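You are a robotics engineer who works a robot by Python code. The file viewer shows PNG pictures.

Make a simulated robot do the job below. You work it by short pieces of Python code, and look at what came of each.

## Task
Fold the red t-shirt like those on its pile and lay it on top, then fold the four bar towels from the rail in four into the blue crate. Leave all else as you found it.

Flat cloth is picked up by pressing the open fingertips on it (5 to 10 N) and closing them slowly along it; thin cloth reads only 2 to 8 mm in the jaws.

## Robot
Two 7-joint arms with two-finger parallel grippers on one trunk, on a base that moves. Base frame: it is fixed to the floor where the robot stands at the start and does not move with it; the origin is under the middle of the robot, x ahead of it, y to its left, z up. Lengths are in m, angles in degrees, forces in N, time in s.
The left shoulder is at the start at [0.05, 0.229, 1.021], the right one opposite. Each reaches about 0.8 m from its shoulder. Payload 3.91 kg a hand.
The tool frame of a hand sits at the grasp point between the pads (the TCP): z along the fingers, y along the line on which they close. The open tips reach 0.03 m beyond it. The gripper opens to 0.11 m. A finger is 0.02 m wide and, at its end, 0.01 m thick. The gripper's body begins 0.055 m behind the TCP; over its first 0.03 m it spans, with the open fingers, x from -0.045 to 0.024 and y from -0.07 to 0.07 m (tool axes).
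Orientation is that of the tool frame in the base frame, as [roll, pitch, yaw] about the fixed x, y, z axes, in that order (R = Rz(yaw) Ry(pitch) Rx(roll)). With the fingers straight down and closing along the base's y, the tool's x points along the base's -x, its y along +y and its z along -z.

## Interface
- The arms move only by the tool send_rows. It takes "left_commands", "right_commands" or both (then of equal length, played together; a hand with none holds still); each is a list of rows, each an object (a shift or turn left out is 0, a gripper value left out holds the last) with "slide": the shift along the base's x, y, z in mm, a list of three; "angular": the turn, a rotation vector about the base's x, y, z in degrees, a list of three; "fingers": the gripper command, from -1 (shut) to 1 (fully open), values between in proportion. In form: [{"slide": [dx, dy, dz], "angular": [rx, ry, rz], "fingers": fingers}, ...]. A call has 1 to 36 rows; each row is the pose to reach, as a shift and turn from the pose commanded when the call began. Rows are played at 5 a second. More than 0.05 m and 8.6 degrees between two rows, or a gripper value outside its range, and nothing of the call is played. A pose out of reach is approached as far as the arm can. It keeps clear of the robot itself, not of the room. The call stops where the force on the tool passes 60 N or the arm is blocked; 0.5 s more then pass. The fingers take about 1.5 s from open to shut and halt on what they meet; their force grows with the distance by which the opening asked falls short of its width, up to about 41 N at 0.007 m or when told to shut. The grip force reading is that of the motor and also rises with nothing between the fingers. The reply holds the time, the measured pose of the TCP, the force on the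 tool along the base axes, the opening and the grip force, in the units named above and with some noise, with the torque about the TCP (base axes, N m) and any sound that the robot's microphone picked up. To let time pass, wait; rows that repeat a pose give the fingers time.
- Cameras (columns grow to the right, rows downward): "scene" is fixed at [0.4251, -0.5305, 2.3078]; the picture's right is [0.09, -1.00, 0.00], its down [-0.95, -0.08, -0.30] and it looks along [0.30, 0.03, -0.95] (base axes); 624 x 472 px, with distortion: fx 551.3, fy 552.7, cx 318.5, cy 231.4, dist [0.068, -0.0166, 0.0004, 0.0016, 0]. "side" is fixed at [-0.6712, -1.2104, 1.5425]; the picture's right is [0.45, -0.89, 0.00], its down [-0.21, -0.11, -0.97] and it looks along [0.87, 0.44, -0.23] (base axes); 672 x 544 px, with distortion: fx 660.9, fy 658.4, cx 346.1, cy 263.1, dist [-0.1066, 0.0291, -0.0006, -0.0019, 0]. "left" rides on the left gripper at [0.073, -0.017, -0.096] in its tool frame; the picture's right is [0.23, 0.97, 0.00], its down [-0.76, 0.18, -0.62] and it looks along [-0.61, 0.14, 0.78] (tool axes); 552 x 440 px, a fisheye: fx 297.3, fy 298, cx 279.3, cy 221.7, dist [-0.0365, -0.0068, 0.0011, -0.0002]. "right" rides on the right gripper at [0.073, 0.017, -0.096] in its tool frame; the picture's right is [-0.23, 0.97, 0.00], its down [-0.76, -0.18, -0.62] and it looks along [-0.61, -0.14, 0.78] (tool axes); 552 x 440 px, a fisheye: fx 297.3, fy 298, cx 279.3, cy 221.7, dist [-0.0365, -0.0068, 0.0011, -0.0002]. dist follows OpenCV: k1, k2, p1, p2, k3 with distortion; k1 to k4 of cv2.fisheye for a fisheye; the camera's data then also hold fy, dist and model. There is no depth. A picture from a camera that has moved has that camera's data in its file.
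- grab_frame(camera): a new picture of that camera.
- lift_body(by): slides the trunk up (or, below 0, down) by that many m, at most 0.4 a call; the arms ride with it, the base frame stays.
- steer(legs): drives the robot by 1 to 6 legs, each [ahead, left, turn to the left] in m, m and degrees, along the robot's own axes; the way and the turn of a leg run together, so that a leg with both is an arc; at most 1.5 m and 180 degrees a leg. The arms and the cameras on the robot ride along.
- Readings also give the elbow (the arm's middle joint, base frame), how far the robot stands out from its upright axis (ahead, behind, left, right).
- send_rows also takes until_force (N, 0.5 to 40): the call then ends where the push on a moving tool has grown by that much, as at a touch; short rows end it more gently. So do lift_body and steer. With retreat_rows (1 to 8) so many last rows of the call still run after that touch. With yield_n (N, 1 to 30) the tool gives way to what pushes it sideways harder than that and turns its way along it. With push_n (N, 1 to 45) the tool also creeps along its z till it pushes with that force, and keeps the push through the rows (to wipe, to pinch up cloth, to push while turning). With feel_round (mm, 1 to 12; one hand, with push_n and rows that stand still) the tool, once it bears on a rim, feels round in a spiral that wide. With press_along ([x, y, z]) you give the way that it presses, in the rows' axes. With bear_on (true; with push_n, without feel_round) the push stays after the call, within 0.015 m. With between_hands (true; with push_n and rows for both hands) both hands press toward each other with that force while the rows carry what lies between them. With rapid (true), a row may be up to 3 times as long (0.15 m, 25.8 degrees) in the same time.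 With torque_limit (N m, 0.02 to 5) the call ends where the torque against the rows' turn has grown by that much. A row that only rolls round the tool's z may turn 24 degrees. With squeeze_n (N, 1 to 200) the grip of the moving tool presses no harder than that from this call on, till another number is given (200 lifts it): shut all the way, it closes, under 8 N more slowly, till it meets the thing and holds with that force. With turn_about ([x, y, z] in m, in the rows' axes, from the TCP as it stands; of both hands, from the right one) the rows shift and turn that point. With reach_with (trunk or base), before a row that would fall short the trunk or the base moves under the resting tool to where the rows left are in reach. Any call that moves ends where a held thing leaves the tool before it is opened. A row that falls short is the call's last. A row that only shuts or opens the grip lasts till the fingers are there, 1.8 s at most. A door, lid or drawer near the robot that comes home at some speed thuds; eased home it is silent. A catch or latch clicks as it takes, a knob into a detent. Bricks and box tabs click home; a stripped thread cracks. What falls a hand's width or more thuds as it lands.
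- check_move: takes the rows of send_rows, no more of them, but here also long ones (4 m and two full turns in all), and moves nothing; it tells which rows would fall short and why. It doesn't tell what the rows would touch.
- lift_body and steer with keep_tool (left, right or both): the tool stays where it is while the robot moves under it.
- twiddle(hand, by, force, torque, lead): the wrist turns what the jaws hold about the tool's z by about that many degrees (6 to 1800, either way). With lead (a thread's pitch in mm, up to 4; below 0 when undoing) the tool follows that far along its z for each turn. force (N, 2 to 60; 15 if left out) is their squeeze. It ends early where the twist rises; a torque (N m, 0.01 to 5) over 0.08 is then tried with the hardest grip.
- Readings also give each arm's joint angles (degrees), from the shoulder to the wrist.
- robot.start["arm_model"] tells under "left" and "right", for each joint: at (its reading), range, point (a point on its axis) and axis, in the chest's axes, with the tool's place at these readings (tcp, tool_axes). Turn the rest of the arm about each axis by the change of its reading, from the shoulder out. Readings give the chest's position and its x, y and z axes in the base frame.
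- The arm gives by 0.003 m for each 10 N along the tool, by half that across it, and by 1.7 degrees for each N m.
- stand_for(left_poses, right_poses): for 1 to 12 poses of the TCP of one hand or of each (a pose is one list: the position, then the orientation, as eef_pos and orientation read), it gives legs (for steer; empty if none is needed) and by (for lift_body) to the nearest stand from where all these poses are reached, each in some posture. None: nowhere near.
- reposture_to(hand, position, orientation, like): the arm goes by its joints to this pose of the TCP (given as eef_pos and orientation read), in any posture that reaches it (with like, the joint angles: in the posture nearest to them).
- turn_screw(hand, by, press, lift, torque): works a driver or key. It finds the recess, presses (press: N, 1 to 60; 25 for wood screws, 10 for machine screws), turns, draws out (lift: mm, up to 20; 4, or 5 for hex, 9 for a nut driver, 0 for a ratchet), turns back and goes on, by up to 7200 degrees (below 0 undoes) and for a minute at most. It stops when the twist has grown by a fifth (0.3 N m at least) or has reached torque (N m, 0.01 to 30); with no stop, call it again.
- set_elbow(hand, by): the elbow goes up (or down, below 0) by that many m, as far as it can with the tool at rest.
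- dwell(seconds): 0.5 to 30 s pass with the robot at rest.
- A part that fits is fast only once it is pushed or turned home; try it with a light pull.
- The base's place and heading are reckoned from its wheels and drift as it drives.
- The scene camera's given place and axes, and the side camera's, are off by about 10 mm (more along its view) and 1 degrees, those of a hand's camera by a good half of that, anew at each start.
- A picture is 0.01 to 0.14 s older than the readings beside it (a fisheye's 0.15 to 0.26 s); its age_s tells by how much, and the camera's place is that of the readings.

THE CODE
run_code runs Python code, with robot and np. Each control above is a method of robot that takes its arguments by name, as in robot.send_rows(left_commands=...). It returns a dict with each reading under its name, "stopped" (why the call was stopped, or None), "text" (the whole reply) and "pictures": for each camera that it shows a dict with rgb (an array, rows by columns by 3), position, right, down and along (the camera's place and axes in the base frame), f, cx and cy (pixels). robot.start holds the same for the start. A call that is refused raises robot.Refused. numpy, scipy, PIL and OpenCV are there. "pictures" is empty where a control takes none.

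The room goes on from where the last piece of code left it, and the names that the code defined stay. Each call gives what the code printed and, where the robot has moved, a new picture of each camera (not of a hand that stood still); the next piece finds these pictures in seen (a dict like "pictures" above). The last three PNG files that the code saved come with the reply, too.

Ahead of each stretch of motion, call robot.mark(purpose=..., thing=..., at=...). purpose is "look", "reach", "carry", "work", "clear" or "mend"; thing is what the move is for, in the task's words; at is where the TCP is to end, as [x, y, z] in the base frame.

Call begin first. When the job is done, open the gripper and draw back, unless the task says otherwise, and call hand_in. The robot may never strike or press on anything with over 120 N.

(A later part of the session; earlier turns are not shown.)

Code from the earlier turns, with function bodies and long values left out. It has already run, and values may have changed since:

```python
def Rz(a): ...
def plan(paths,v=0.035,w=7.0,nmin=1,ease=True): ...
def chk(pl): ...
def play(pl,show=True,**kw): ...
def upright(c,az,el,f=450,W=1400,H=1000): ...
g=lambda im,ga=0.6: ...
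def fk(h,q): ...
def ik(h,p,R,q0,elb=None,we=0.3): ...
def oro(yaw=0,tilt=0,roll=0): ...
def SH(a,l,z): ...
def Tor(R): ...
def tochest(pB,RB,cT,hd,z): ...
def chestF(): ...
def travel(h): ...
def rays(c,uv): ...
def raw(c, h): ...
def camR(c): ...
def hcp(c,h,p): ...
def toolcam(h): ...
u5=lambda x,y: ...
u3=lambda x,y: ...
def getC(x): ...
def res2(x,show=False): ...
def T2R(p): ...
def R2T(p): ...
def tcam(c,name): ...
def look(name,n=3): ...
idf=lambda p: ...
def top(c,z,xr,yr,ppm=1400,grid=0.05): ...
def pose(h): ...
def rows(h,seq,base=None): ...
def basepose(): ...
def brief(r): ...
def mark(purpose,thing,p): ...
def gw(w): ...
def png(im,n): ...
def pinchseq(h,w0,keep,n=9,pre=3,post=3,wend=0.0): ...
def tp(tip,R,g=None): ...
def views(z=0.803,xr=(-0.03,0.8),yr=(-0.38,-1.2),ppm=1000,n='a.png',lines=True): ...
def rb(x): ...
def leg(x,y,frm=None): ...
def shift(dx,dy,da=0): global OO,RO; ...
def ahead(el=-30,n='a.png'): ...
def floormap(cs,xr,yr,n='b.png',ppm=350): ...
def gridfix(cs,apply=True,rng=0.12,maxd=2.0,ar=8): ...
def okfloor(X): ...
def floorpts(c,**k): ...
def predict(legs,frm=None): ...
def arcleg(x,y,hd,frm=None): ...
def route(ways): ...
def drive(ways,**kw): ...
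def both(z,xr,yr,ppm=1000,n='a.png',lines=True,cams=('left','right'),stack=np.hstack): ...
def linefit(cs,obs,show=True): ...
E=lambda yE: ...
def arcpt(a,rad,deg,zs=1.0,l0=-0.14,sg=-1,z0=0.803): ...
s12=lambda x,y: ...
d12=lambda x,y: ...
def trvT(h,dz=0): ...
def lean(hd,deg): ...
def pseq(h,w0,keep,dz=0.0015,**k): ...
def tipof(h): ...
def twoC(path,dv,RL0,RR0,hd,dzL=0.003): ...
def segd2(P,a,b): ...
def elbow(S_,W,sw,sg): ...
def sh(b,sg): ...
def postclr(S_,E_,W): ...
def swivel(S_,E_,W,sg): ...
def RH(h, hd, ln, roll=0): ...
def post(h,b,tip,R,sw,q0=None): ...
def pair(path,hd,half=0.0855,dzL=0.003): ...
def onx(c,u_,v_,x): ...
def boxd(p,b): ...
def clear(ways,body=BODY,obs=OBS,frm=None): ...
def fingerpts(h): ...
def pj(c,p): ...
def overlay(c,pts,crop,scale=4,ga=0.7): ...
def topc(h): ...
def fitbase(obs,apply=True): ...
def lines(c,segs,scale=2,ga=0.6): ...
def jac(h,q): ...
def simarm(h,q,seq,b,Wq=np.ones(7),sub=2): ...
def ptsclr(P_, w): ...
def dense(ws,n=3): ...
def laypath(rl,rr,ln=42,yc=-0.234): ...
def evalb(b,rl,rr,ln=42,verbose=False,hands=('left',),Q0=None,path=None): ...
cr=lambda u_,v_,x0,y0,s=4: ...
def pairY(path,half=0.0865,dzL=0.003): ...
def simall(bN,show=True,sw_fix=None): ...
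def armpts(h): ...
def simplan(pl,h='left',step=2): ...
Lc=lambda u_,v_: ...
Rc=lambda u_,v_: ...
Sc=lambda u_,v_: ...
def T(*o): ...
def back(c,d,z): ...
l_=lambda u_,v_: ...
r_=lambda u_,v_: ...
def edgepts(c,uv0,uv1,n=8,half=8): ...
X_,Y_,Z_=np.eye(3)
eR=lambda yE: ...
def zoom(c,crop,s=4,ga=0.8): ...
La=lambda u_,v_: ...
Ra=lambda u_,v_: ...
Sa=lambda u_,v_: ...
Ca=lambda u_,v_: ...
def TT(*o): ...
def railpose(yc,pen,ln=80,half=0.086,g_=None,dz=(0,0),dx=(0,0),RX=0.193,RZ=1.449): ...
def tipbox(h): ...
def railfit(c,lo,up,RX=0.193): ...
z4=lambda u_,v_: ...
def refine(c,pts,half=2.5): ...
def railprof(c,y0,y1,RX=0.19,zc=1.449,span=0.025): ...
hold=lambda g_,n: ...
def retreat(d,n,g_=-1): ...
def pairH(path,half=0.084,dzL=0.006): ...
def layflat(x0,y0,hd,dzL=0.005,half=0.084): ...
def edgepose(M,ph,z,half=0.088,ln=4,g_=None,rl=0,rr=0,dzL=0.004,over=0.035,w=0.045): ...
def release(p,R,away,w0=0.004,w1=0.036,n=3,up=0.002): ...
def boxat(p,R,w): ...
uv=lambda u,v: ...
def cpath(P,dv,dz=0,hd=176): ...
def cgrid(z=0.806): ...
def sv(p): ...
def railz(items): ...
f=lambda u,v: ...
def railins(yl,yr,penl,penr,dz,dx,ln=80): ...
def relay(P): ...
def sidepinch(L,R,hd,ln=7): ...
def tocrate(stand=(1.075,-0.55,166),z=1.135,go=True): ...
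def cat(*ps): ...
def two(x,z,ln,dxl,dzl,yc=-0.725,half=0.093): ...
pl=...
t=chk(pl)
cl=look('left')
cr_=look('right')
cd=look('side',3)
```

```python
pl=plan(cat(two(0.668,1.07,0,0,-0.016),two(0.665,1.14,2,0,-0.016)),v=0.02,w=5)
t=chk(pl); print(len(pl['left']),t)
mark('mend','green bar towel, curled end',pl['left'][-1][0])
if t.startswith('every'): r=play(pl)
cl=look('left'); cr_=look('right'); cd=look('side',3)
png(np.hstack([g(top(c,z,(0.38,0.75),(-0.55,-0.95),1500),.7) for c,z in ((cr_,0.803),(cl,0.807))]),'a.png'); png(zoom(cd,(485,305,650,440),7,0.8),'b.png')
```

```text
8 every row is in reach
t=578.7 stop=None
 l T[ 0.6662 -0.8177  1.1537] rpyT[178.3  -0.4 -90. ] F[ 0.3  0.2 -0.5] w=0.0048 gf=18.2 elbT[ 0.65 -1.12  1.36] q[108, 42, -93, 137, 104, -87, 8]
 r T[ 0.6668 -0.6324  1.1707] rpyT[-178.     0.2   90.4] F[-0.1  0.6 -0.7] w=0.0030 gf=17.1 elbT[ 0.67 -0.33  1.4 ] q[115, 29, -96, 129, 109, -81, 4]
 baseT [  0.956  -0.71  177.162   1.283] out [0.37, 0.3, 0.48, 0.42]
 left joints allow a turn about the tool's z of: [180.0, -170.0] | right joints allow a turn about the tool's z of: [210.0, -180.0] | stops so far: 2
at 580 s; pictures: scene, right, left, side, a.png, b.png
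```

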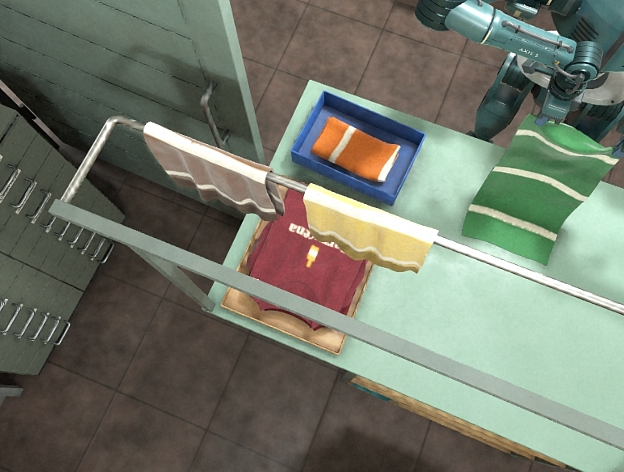

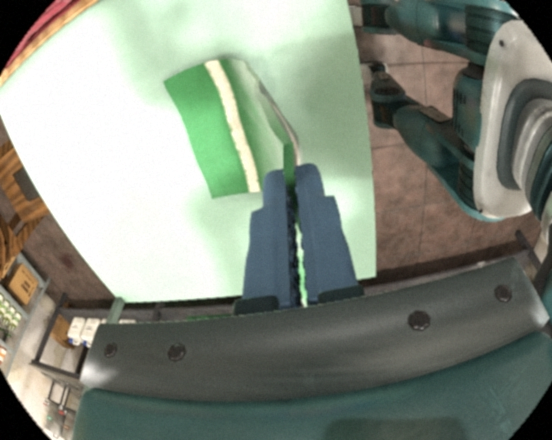

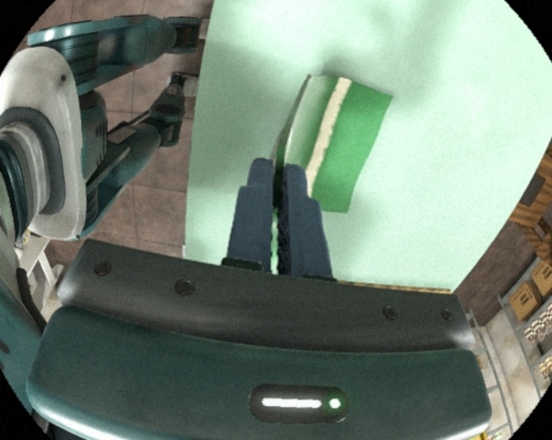

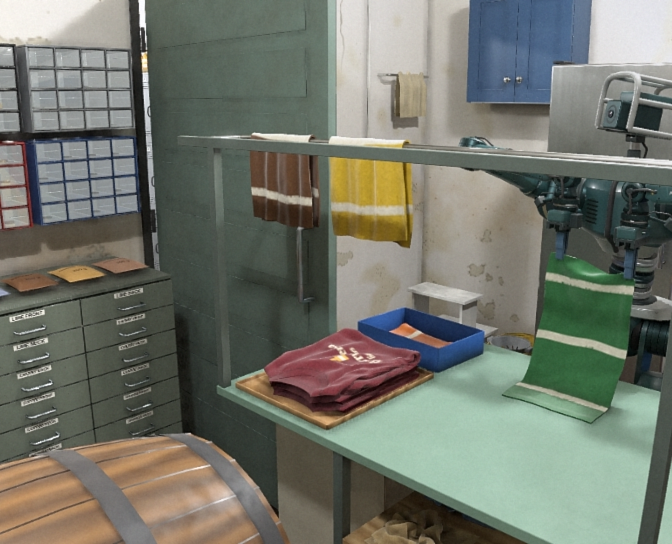

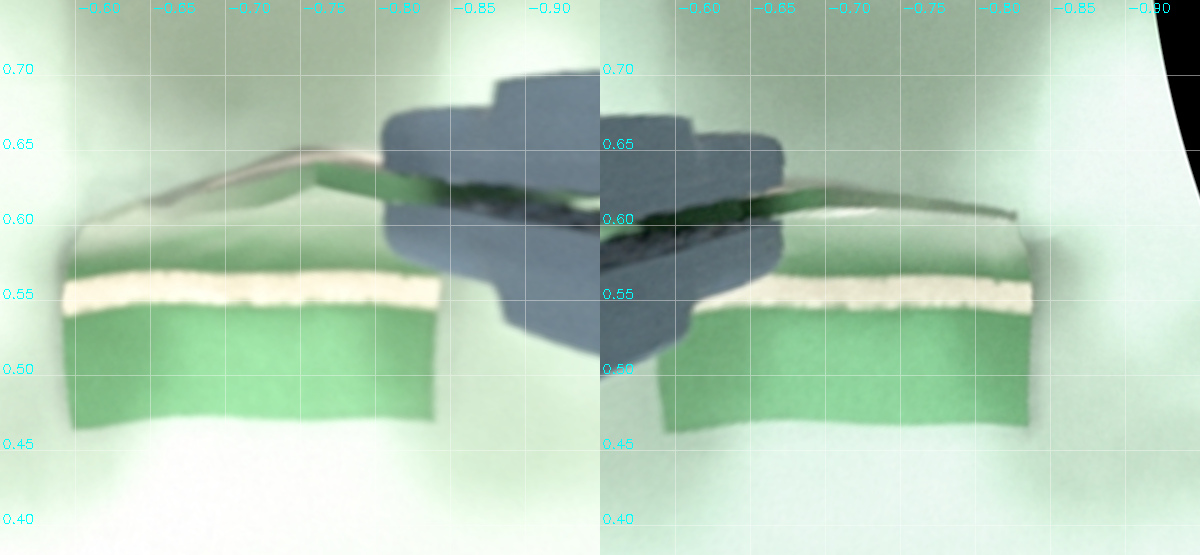

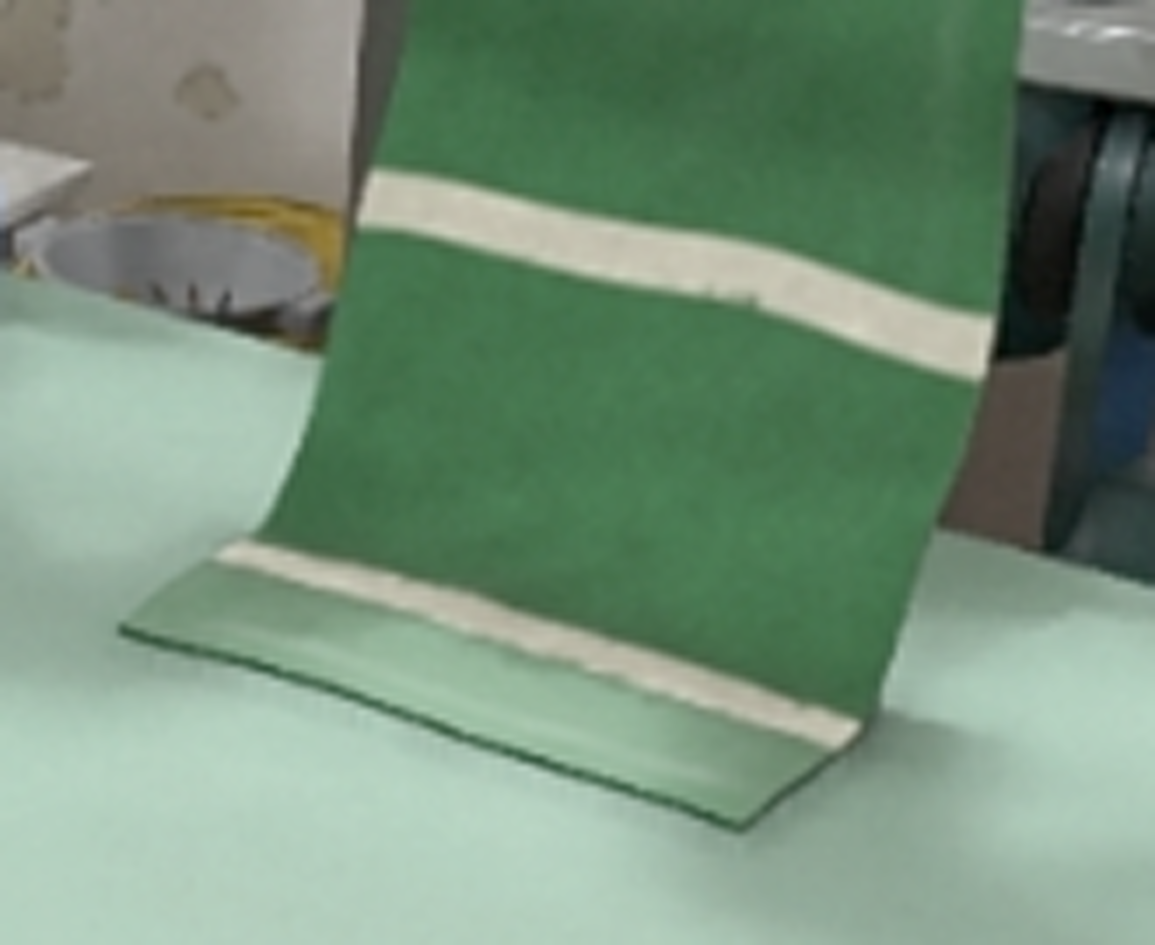

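```python
yc=-0.7255; hf=0.0965
pl=plan(cat(two(0.672,1.06,0,0,-0.016,yc,hf),two(0.672,1.0,0,0,-0.018,yc,hf),two(0.612,0.946,0,0.006,-0.012,yc,hf),two(0.552,0.888,-1,0.012,-0.006,yc,hf)),v=0.022,w=5)
t=chk(pl); print(len(pl['left']),t)
mark('work','green bar towel, folded in half',(0.5,-0.822,0.85))
if t.startswith('every'): r=play(pl)
cl=look('left'); cr_=look('right'); cd=look('side',3)
png(np.hstack([g(top(c,z,(0.38,0.75),(-0.55,-0.95),1500),.7) for c,z in ((cr_,0.806),(cl,0.81))]),'a.png'); png(zoom(cd,(485,305,650,440),7,0.8),'b.png')
```

```text
16 every row is in reach
t=584.0 stop=None
 l T[ 0.5635 -0.8216  0.9122] rpyT[-179.1    0.3  -89.9] F[0.  3.1 0.1] w=0.0048 gf=17.2 elbT[ 0.63 -1.09  1.23] q[80, 35, -113, 106, 74, -66, -11]
 r T[ 0.5512 -0.6294  0.9173] rpyT[179.1   0.2  89.9] F[ 0.2 -2.1 -0.1] w=0.0030 gf=17.7 elbT[ 0.62 -0.38  1.26] q[86, 19, -119, 96, 83, -61, -13]
 baseT [  0.956  -0.71  177.162   1.285] out [0.47, 0.3, 0.46, 0.38]
 left joints allow a turn about the tool's z of: [160.0, -190.0] | right joints allow a turn about the tool's z of: [190.0, -160.0] | stops so far: 2
at 584 s; pictures: scene, right, left, side, a.png, b.png
```

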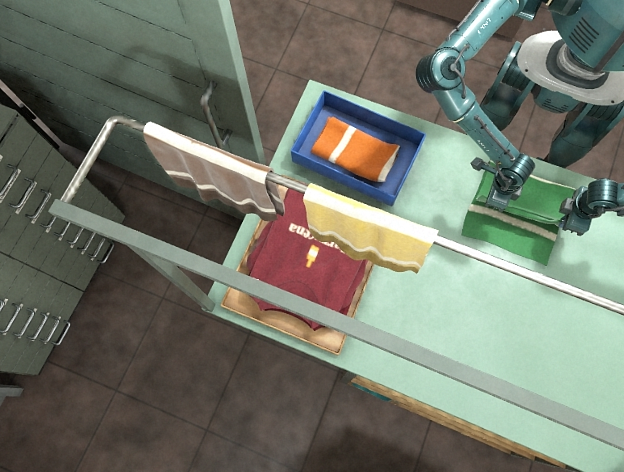

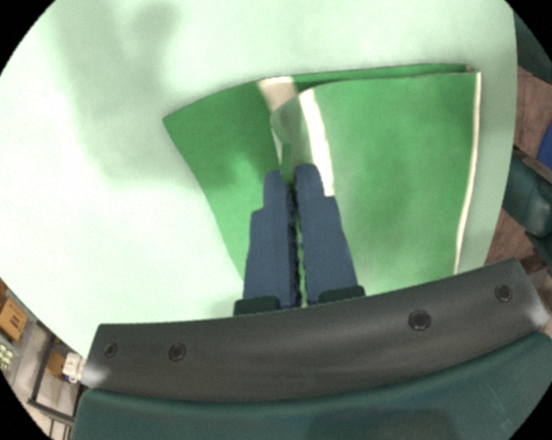

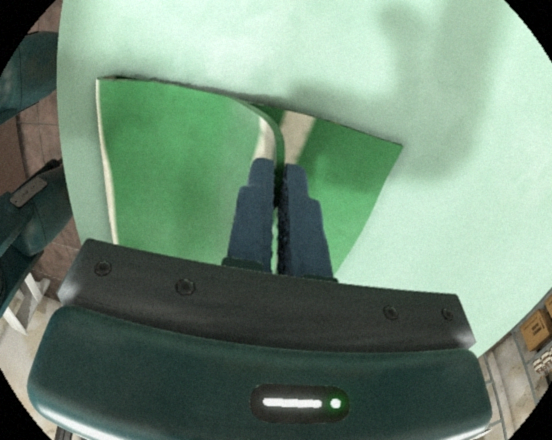

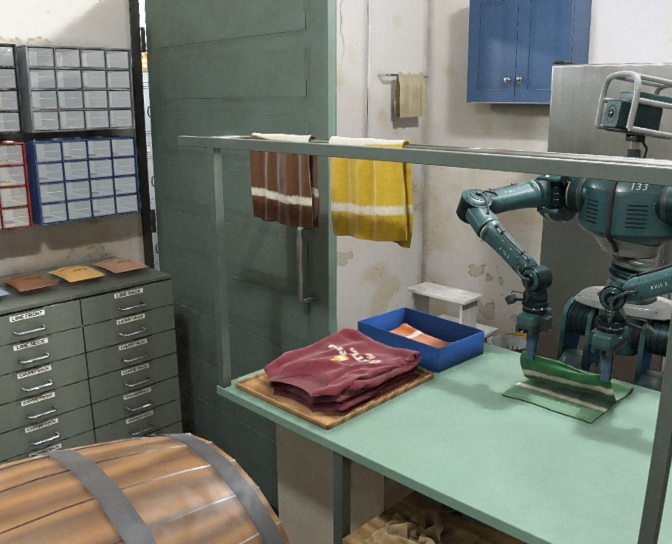

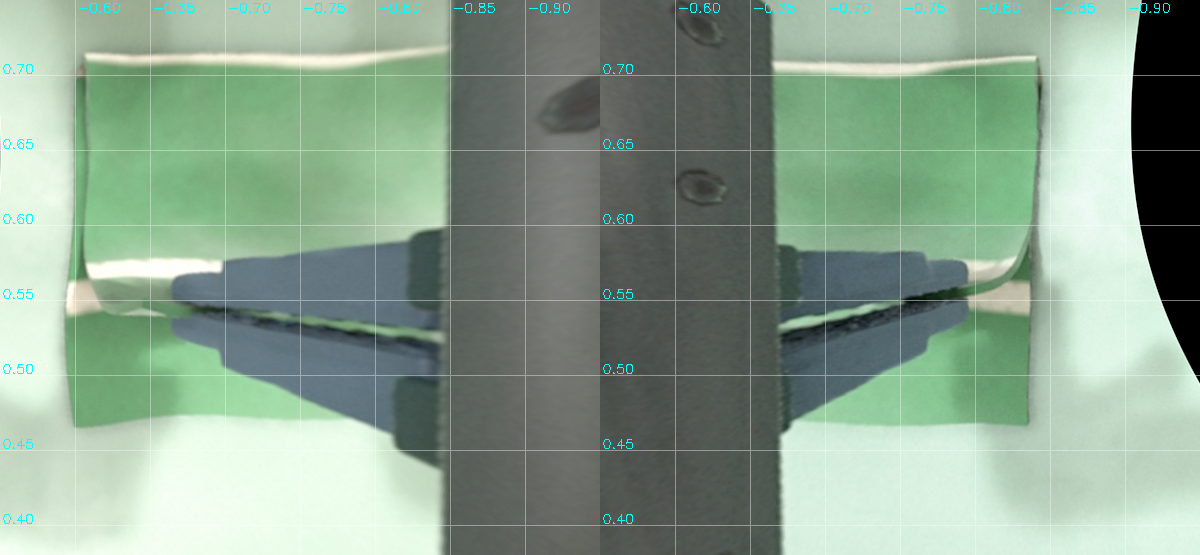

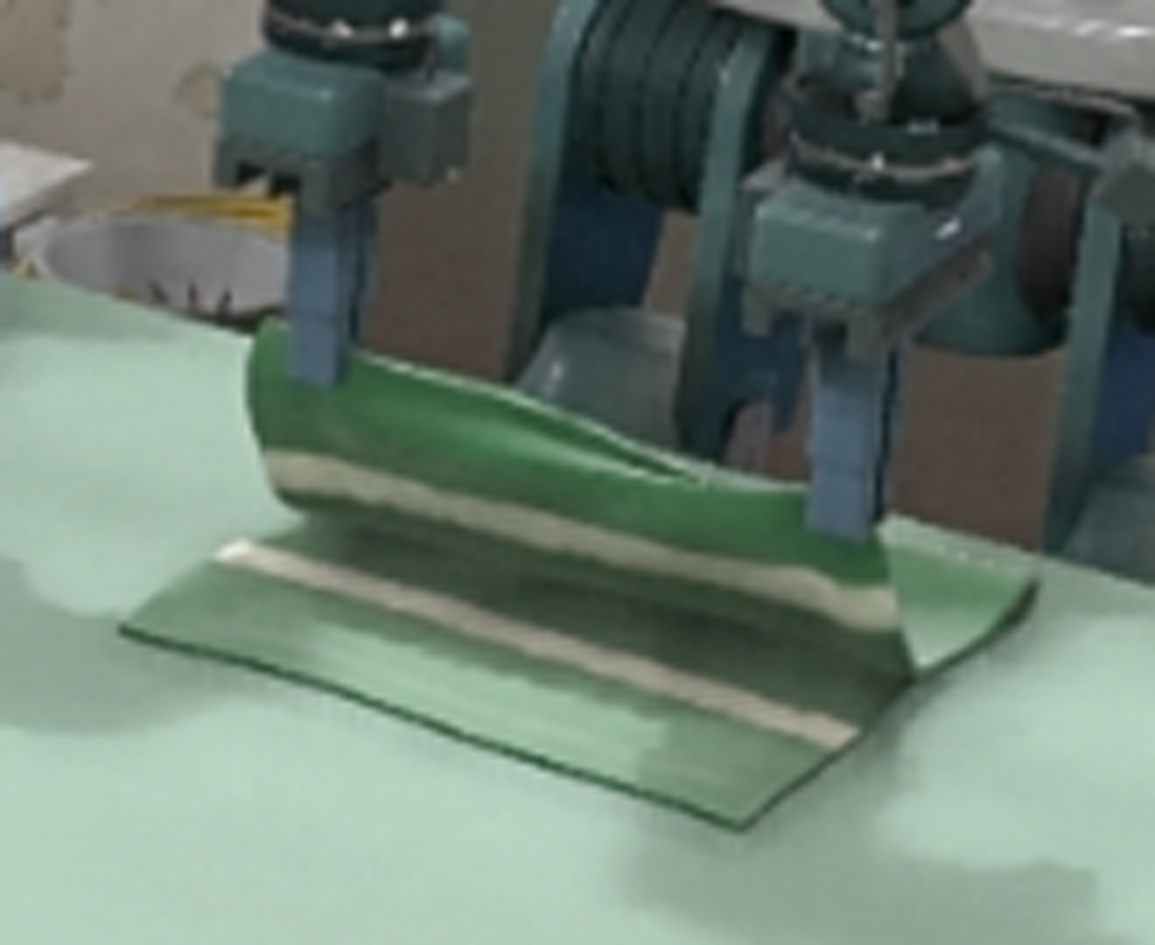

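```python
hf=0.095; yc=-0.724
pl=plan(cat(two(0.565,0.94,0,0.012,-0.012,yc,hf),two(0.56,0.972,0,0.013,-0.014,yc,hf),two(0.518,0.915,-3,0.017,-0.008,yc,hf)),v=0.016,w=4)
t=chk(pl); print(len(pl['left']),t)
if t.startswith('every'): r=play(pl)
cl=look('left'); cr_=look('right'); cd=look('side',3)
png(np.hstack([g(top(c,z,(0.38,0.75),(-0.55,-0.95),1500),.7) for c,z in ((cr_,0.806),(cl,0.81))]),'a.png'); png(zoom(cd,(485,305,650,440),7,0.8),'b.png')
```

```text
12 every row is in reach
t=586.9 stop=None
 l T[ 0.5336 -0.8183  0.9375] rpyT[-177.    -0.1  -90.3] F[0.1 2.4 0. ] w=0.0048 gf=17.3 elbT[ 0.62 -1.08  1.24] q[82, 34, -110, 101, 82, -69, -18]
 r T[ 0.5163 -0.6286  0.945 ] rpyT[177.1  -0.3  90. ] F[-0.2 -1.3  0.2] w=0.0030 gf=16.7 elbT[ 0.62 -0.38  1.27] q[88, 18, -115, 89, 91, -66, -22]
 baseT [  0.956  -0.71  177.162   1.284] out [0.51, 0.3, 0.45, 0.38]
 left joints allow a turn about the tool's z of: [150.0, -190.0] | right joints allow a turn about the tool's z of: [190.0, -150.0] | stops so far: 2
at 587 s; pictures: scene, right, left, side, a.png, b.png
```

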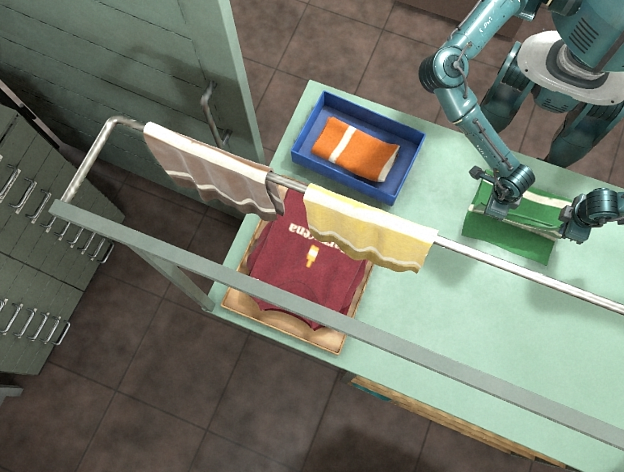

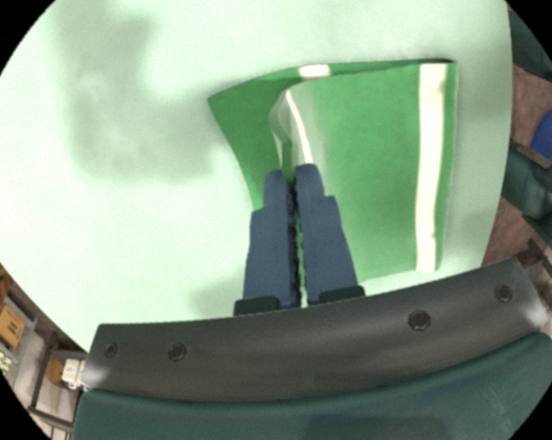

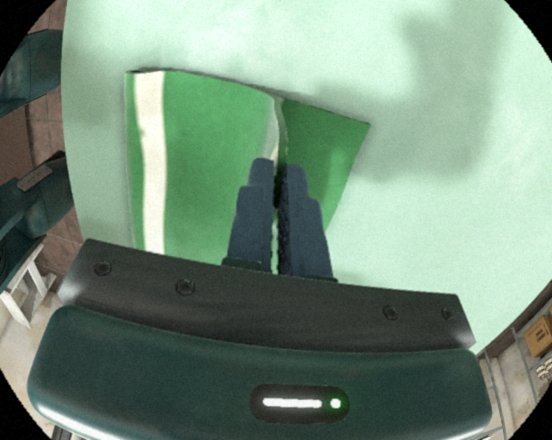

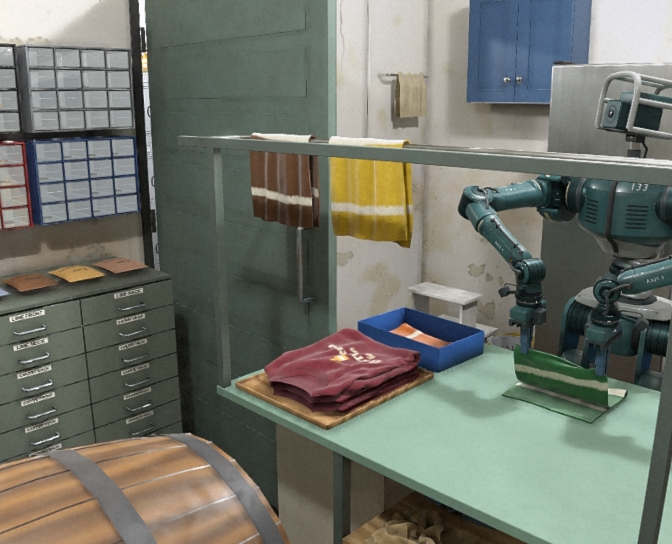

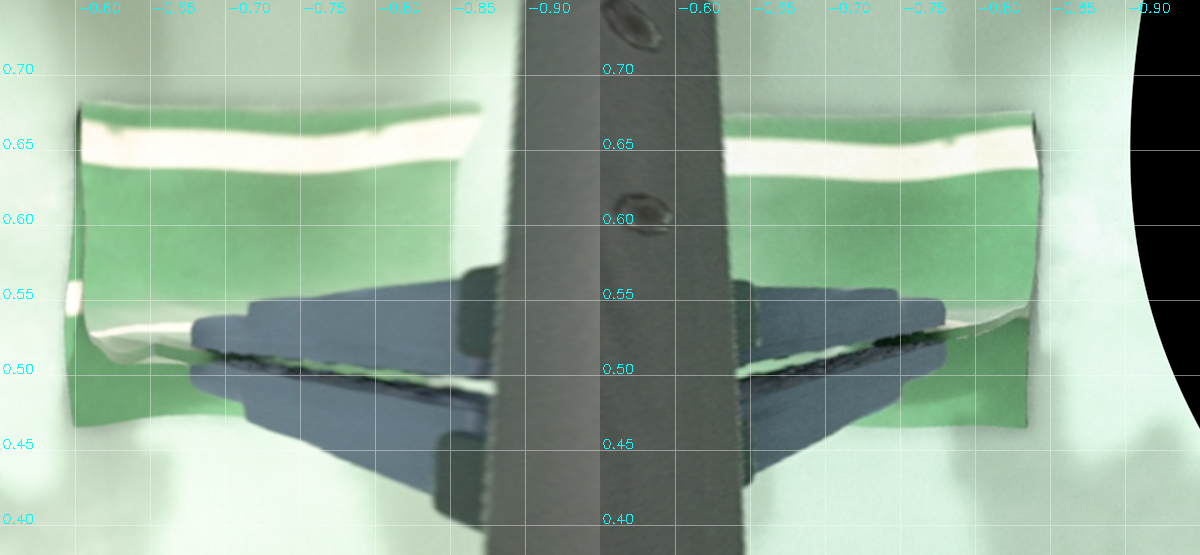

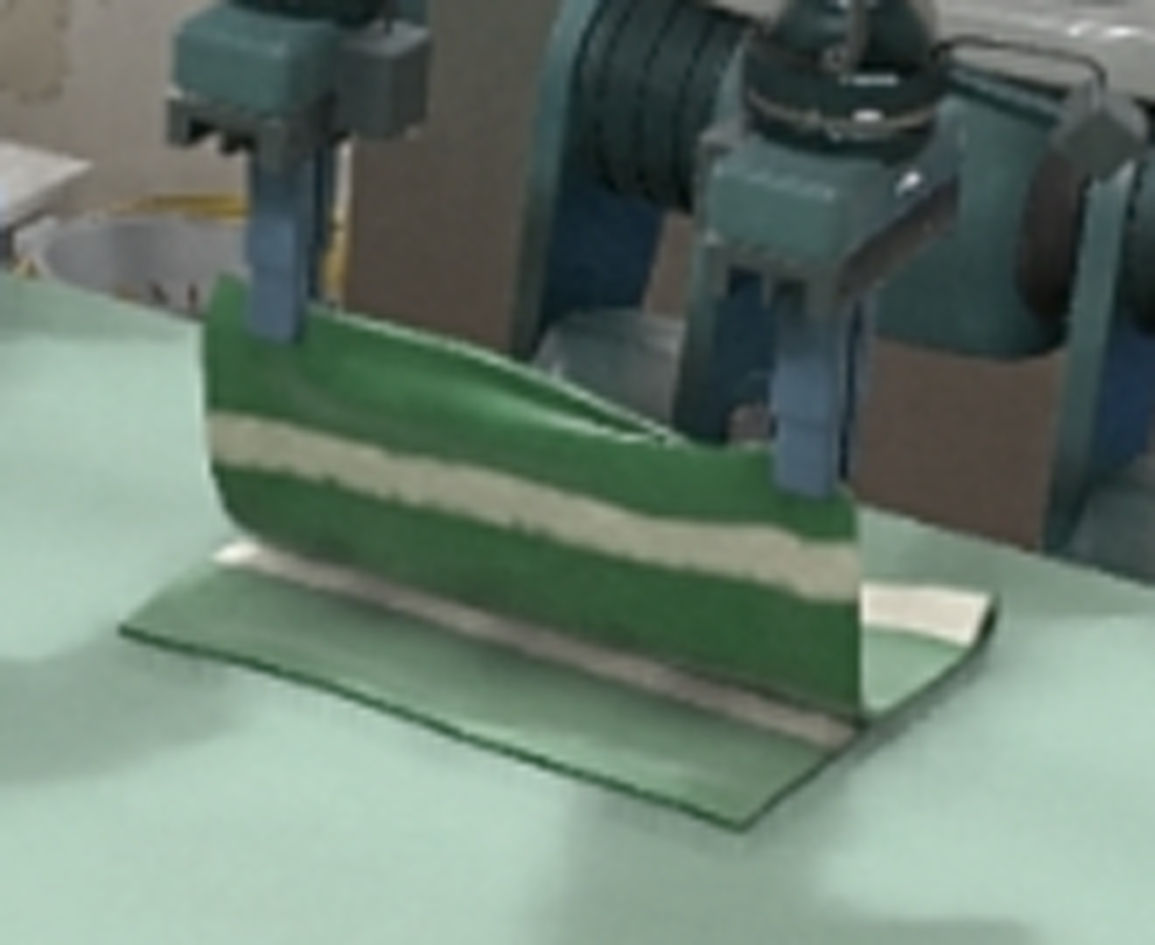

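```python
pl=plan(cat(two(0.585,0.985,-1,0.010,-0.012,yc,hf),two(0.655,1.058,0,0.004,-0.016,yc,hf),two(0.672,1.05,0,0,-0.018,yc,hf),two(0.674,1.005,0,0,-0.018,yc,hf),two(0.615,0.982,0,0.006,-0.012,yc,hf),two(0.55,0.917,-1,0.012,-0.006,yc,hf)),v=0.022,w=4)
t=chk(pl); print(len(pl['left']),t)
if t.startswith('every'): r=play(pl)
cl=look('left'); cr_=look('right'); cd=look('side',3)
png(np.hstack([g(top(c,z,(0.38,0.75),(-0.55,-0.95),1500),.7) for c,z in ((cr_,0.806),(cl,0.81))]),'a.png'); png(zoom(cd,(485,305,650,440),7,0.8),'b.png')
```

```text
22 every row is in reach
t=591.7 stop=None
 l T[ 0.5615 -0.8197  0.9407] rpyT[-179.3    0.   -89.9] F[-0.   1.8 -0.2] w=0.0048 gf=17.5 elbT[ 0.63 -1.09  1.25] q[84, 36, -112, 109, 77, -68, -10]
 r T[ 0.549  -0.6288  0.9471] rpyT[178.9   0.2  89.8] F[ 0.  -0.5 -0.2] w=0.0030 gf=17.1 elbT[ 0.63 -0.37  1.27] q[90, 20, -117, 99, 86, -64, -14]
 baseT [  0.956  -0.71  177.162   1.284] out [0.47, 0.3, 0.46, 0.39]
 left joints allow a turn about the tool's z of: [160.0, -190.0] | right joints allow a turn about the tool's z of: [190.0, -150.0] | stops so far: 2
at 592 s; pictures: scene, right, left, side, a.png, b.png
```

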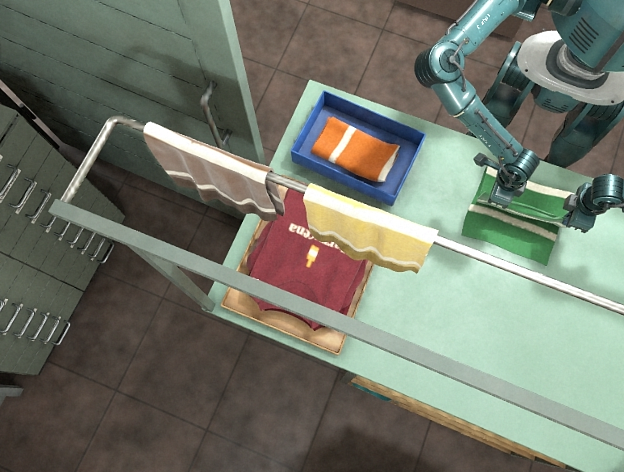

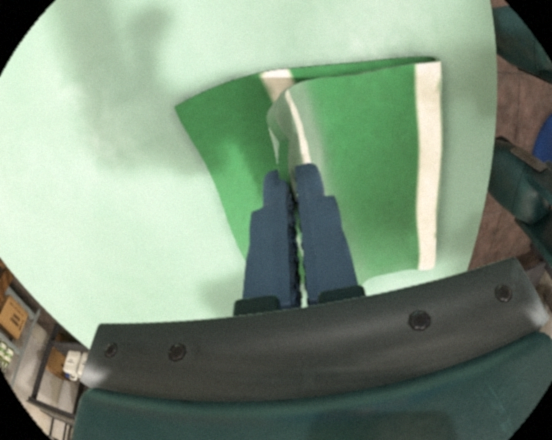

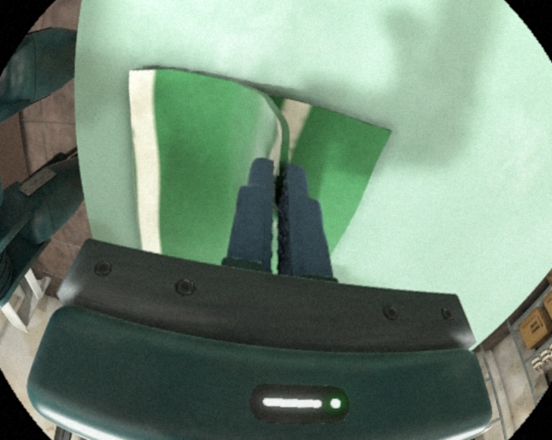

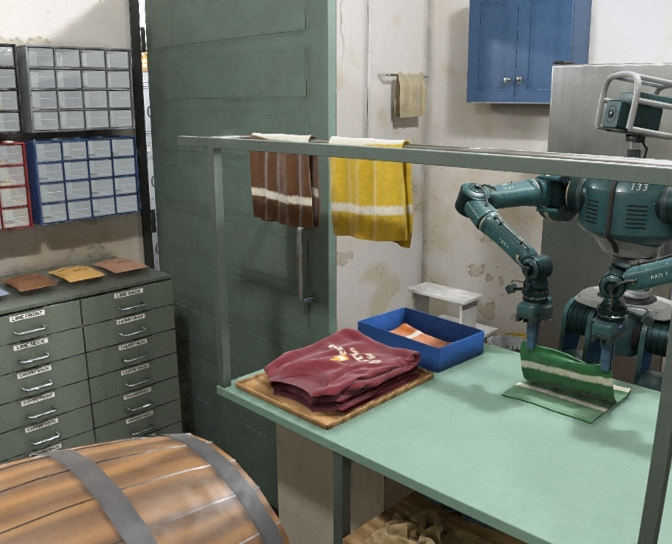

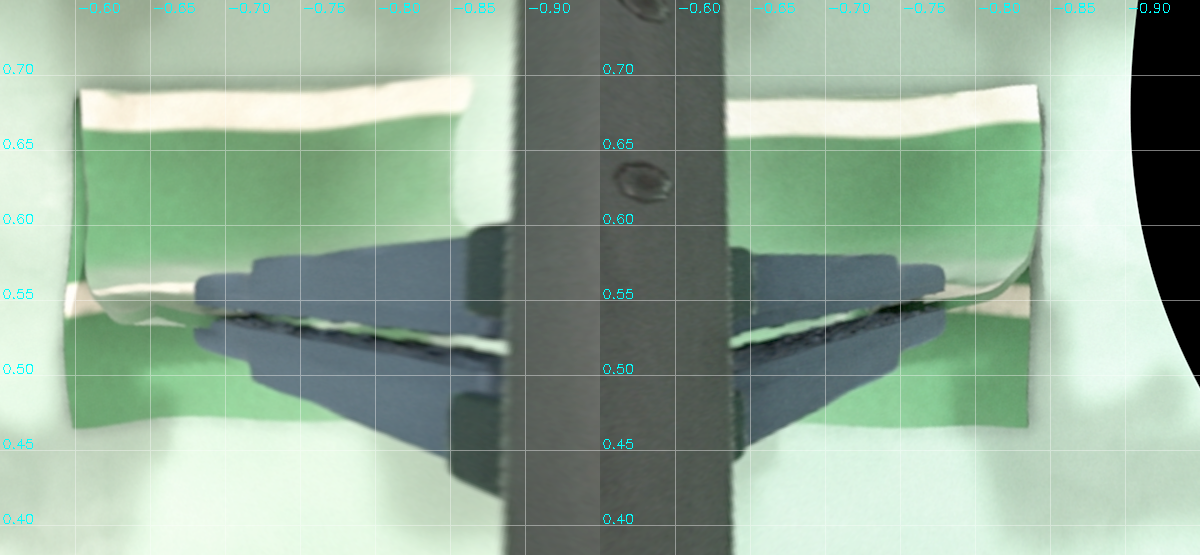

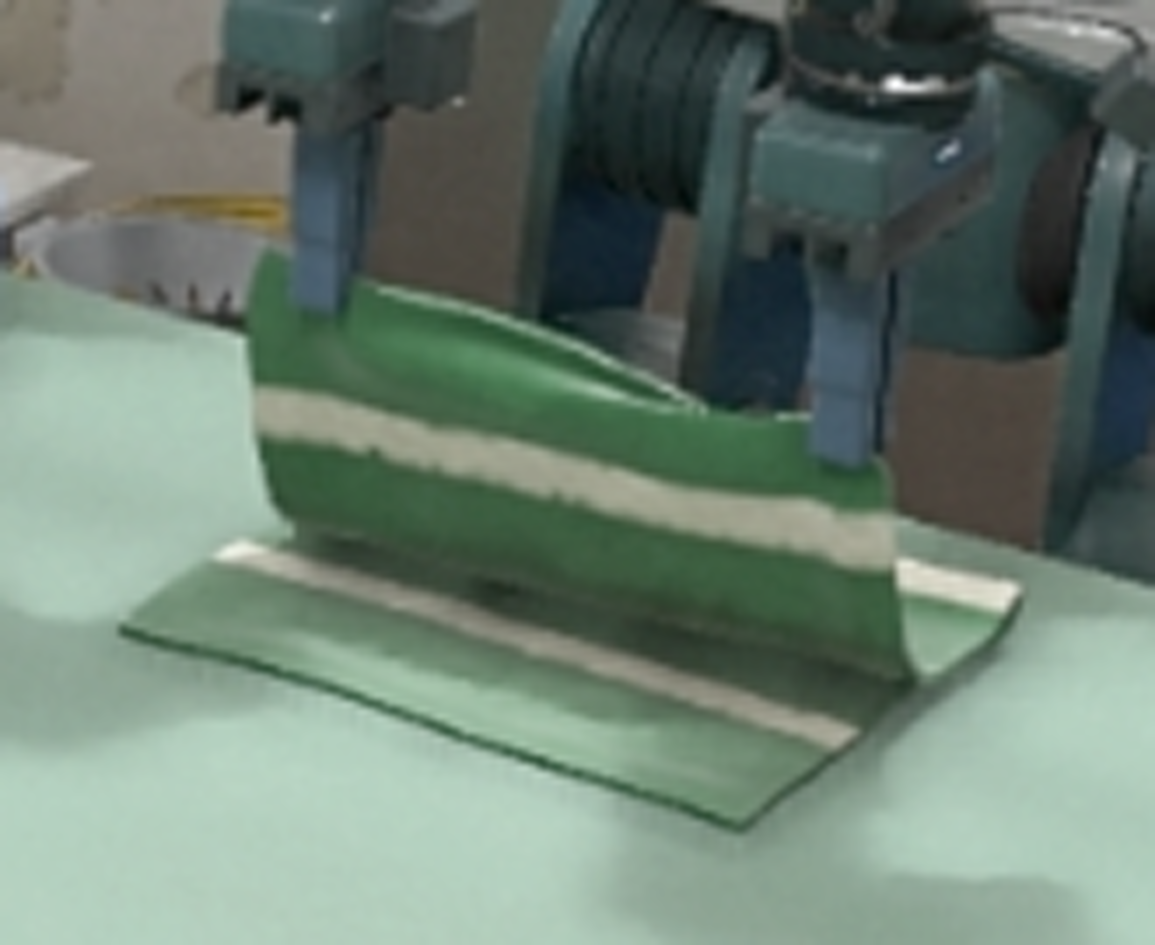

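```python
pl=plan(cat(two(0.505,0.868,-2,0.018,-0.002,yc,hf),two(0.473,0.817,-4,0.022,0.005,yc,hf)),v=0.018,w=4)
r=play(pl,show=False)
pl={}
for h,w1 in (('left',0.048),('right',0.036)):
    pl[h]=release(*pose(h),-X_,w0=0.004,w1=w1,n=4); p,R,_=pl[h][-1]; pl[h]+=[(p-X_*0.004+[0,0,0.010],R,None)]
mark('clear','green bar towel',pl['left'][-1][0]); r=play(pl,squeeze_n=200,show=False)
c0=(tipof('left')+tipof('right'))/2
hov=edgepose((0.58,-0.603),271,0.845,g_=gw(0.054),ln=7,over=0.04,w=0.054)
path=[(c0+[0.005,0.008,0.035],0,gw(0.054),0,0,186),((c0+hov[0])/2+[0,0,0.035],4,gw(0.054),0,0,228),hov]
pl=plan(pairY(path,0.083,0.005),v=0.03,w=7.5); t=chk(pl); print(len(pl['left']),t)
if t.startswith('every'):
    mark('reach','green bar towel, side edge',pl['left'][-1][0]); r=play(pl)
cl=look('left'); cr_=look('right'); cd=look('side',3)
png(np.hstack([g(top(c,z,(0.38,0.75),(-0.52,-0.92),1500),.7) for c,z in ((cr_,0.806),(cl,0.811))]),'a.png'); png(zoom(cd,(485,325,650,440),7,0.8),'b.png')
png(np.hstack([zoom(cl,(130,40,400,280),3,.9),zoom(cr_,(180,40,450,280),3,.9)]),'c.png')
```

```text
15 every row is in reach
t=598.8 stop=None
 l T[ 0.6636 -0.6109  0.8794] rpyT[173.2  -0.3   1. ] F[-0.2  0.2 -0.5] w=0.0537 gf=0.0 elbT[ 0.62 -0.87  1.15] q[65, -5, -106, 87, 67, -82, 102]
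 r T[ 0.4973 -0.6144  0.8748] rpyT[-173.3    0.2 -178.9] F[-0.4  0.9 -0.3] w=0.0540 gf=0.1 elbT[ 0.63 -0.37  1.22] q[79, 20, -117, 81, 88, -53, -121]
 baseT [  0.956  -0.71  177.162   1.284] out [0.57, 0.3, 0.3, 0.39]
 left joints allow a turn about the tool's z of: [280.0, -90.0] | right joints allow a turn about the tool's z of: [290.0, -50.0] | stops so far: 2
at 599 s; pictures: scene, right, left, side, a.png, b.png, c.png
```

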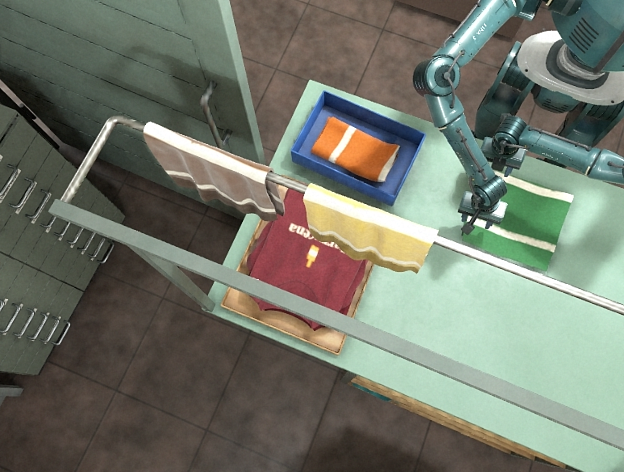

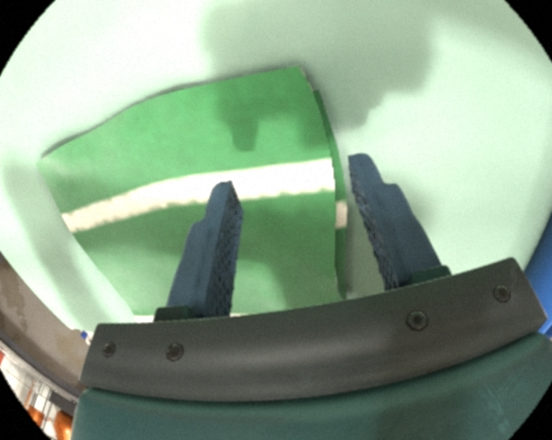

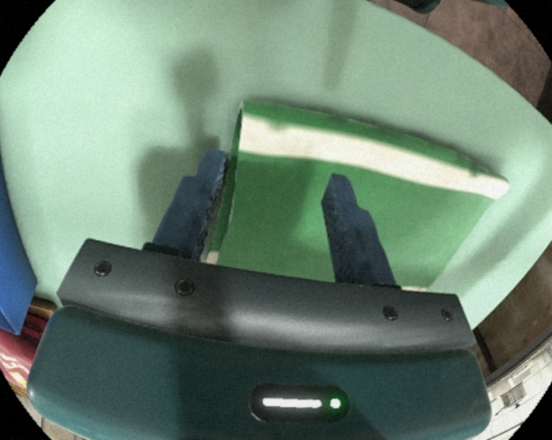

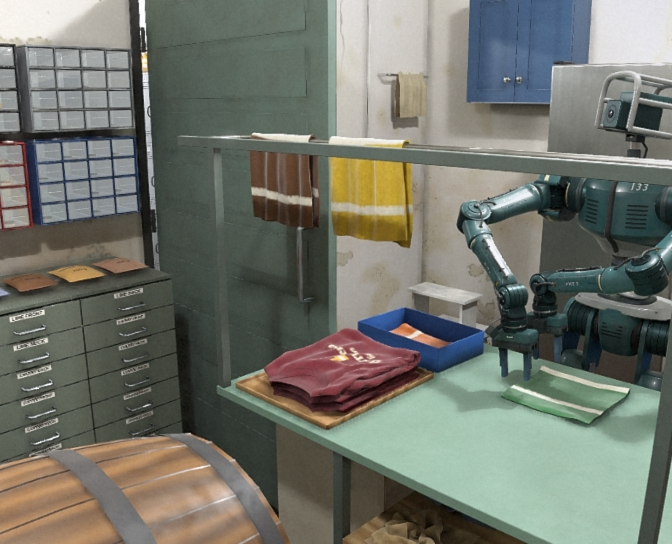

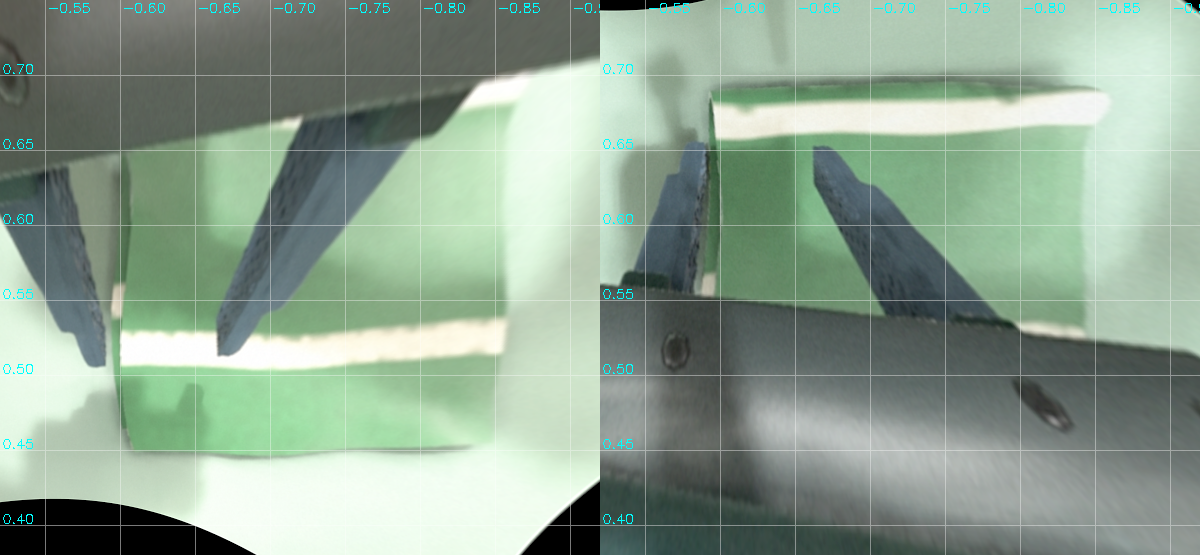

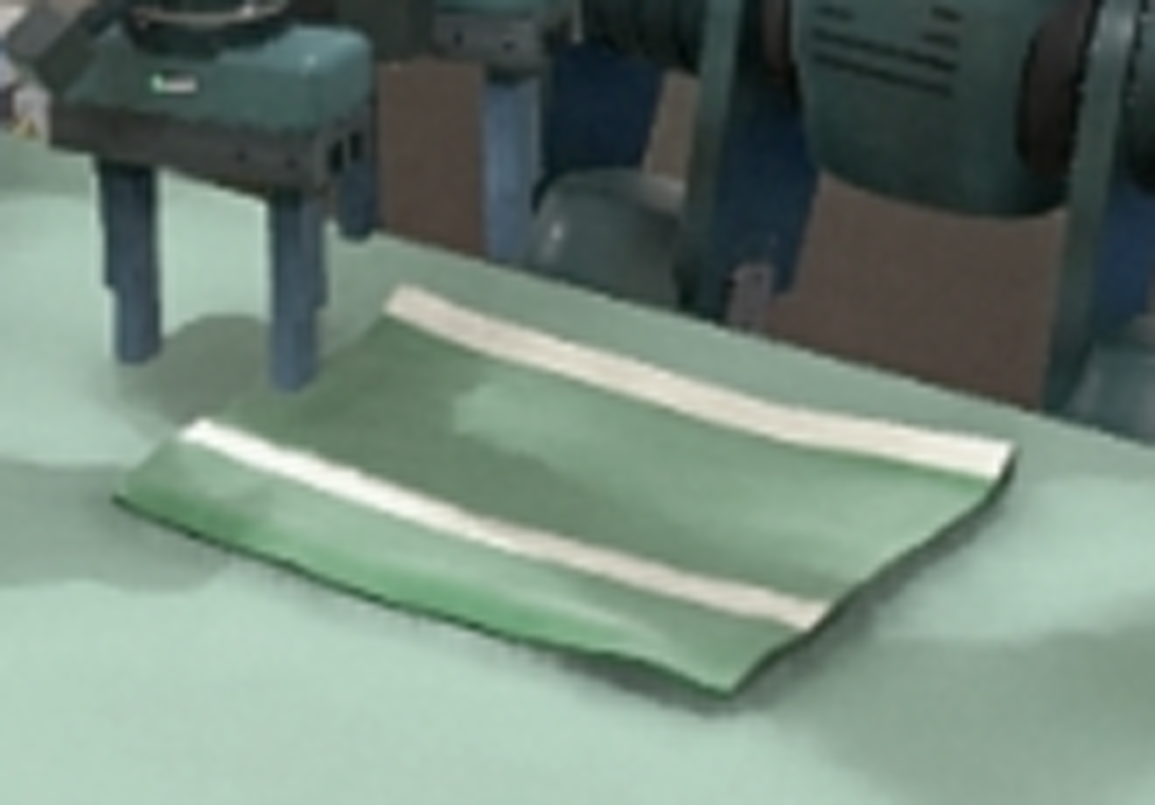

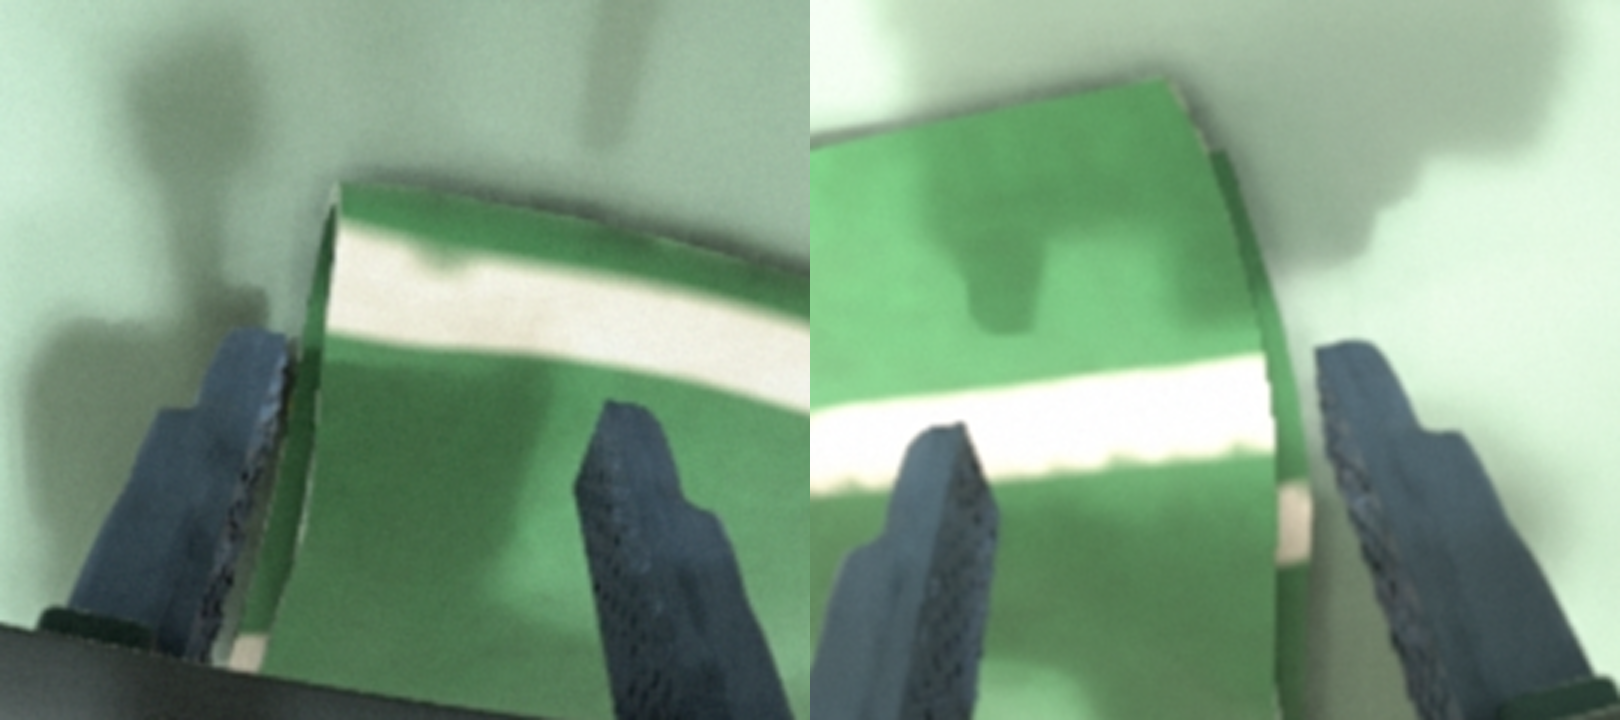

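```python
def sidepinch(L,R,hd,ln=6.5,w=0.054,sq=24):
    TL=tp([L[0],L[1],0.812],RH('left',hd,ln),gw(w)); TR=tp([R[0],R[1],0.807],RH('right',hd,ln),gw(w))
    r=play(plan({'left':[TL],'right':[TR]},v=0.02),show=False)
    if not r['stopped']:
        k=Rz(hd)@X_
        r=play({h:pseq(h,w,k,dz=0.001,n=10,pre=4,post=3) for h in ('left','right')},push_n=7,squeeze_n=sq)
    else: brief(r)
    print(tipof('left'),tipof('right'))
sidepinch((0.660,-0.606),(0.498,-0.611),272)
cl=look('left',2); cr_=look('right',2)
png(np.hstack([zoom(cl,(130,40,400,280),3,.9),zoom(cr_,(180,40,450,280),3,.9)]),'a.png')
```

```text
t=603.6 stop=None
 l T[ 0.6599 -0.6267  0.8373] rpyT[173.3   0.4   2.1] F[-2.   2.2  7.9] w=0.0075 gf=26.0 elbT[ 0.63 -0.89  1.13] q[61, -3, -109, 84, 62, -78, 101]
 r T[ 0.499  -0.6312  0.8345] rpyT[-173.4   -0.2 -178.1] F[1.1 2.8 6.7] w=0.0081 gf=21.8 elbT[ 0.63 -0.4   1.19] q[74, 16, -116, 74, 85, -51, -122]
 baseT [  0.957  -0.71  177.162   1.284] out [0.56, 0.3, 0.3, 0.37]
 left joints allow a turn about the tool's z of: [280.0, -100.0] | right joints allow a turn about the tool's z of: [300.0, -50.0] | stops so far: 2
[ 0.6599 -0.6302  0.8075] [ 0.499  -0.6346  0.8047]
at 604 s; pictures: scene, right, left, side, a.png
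```

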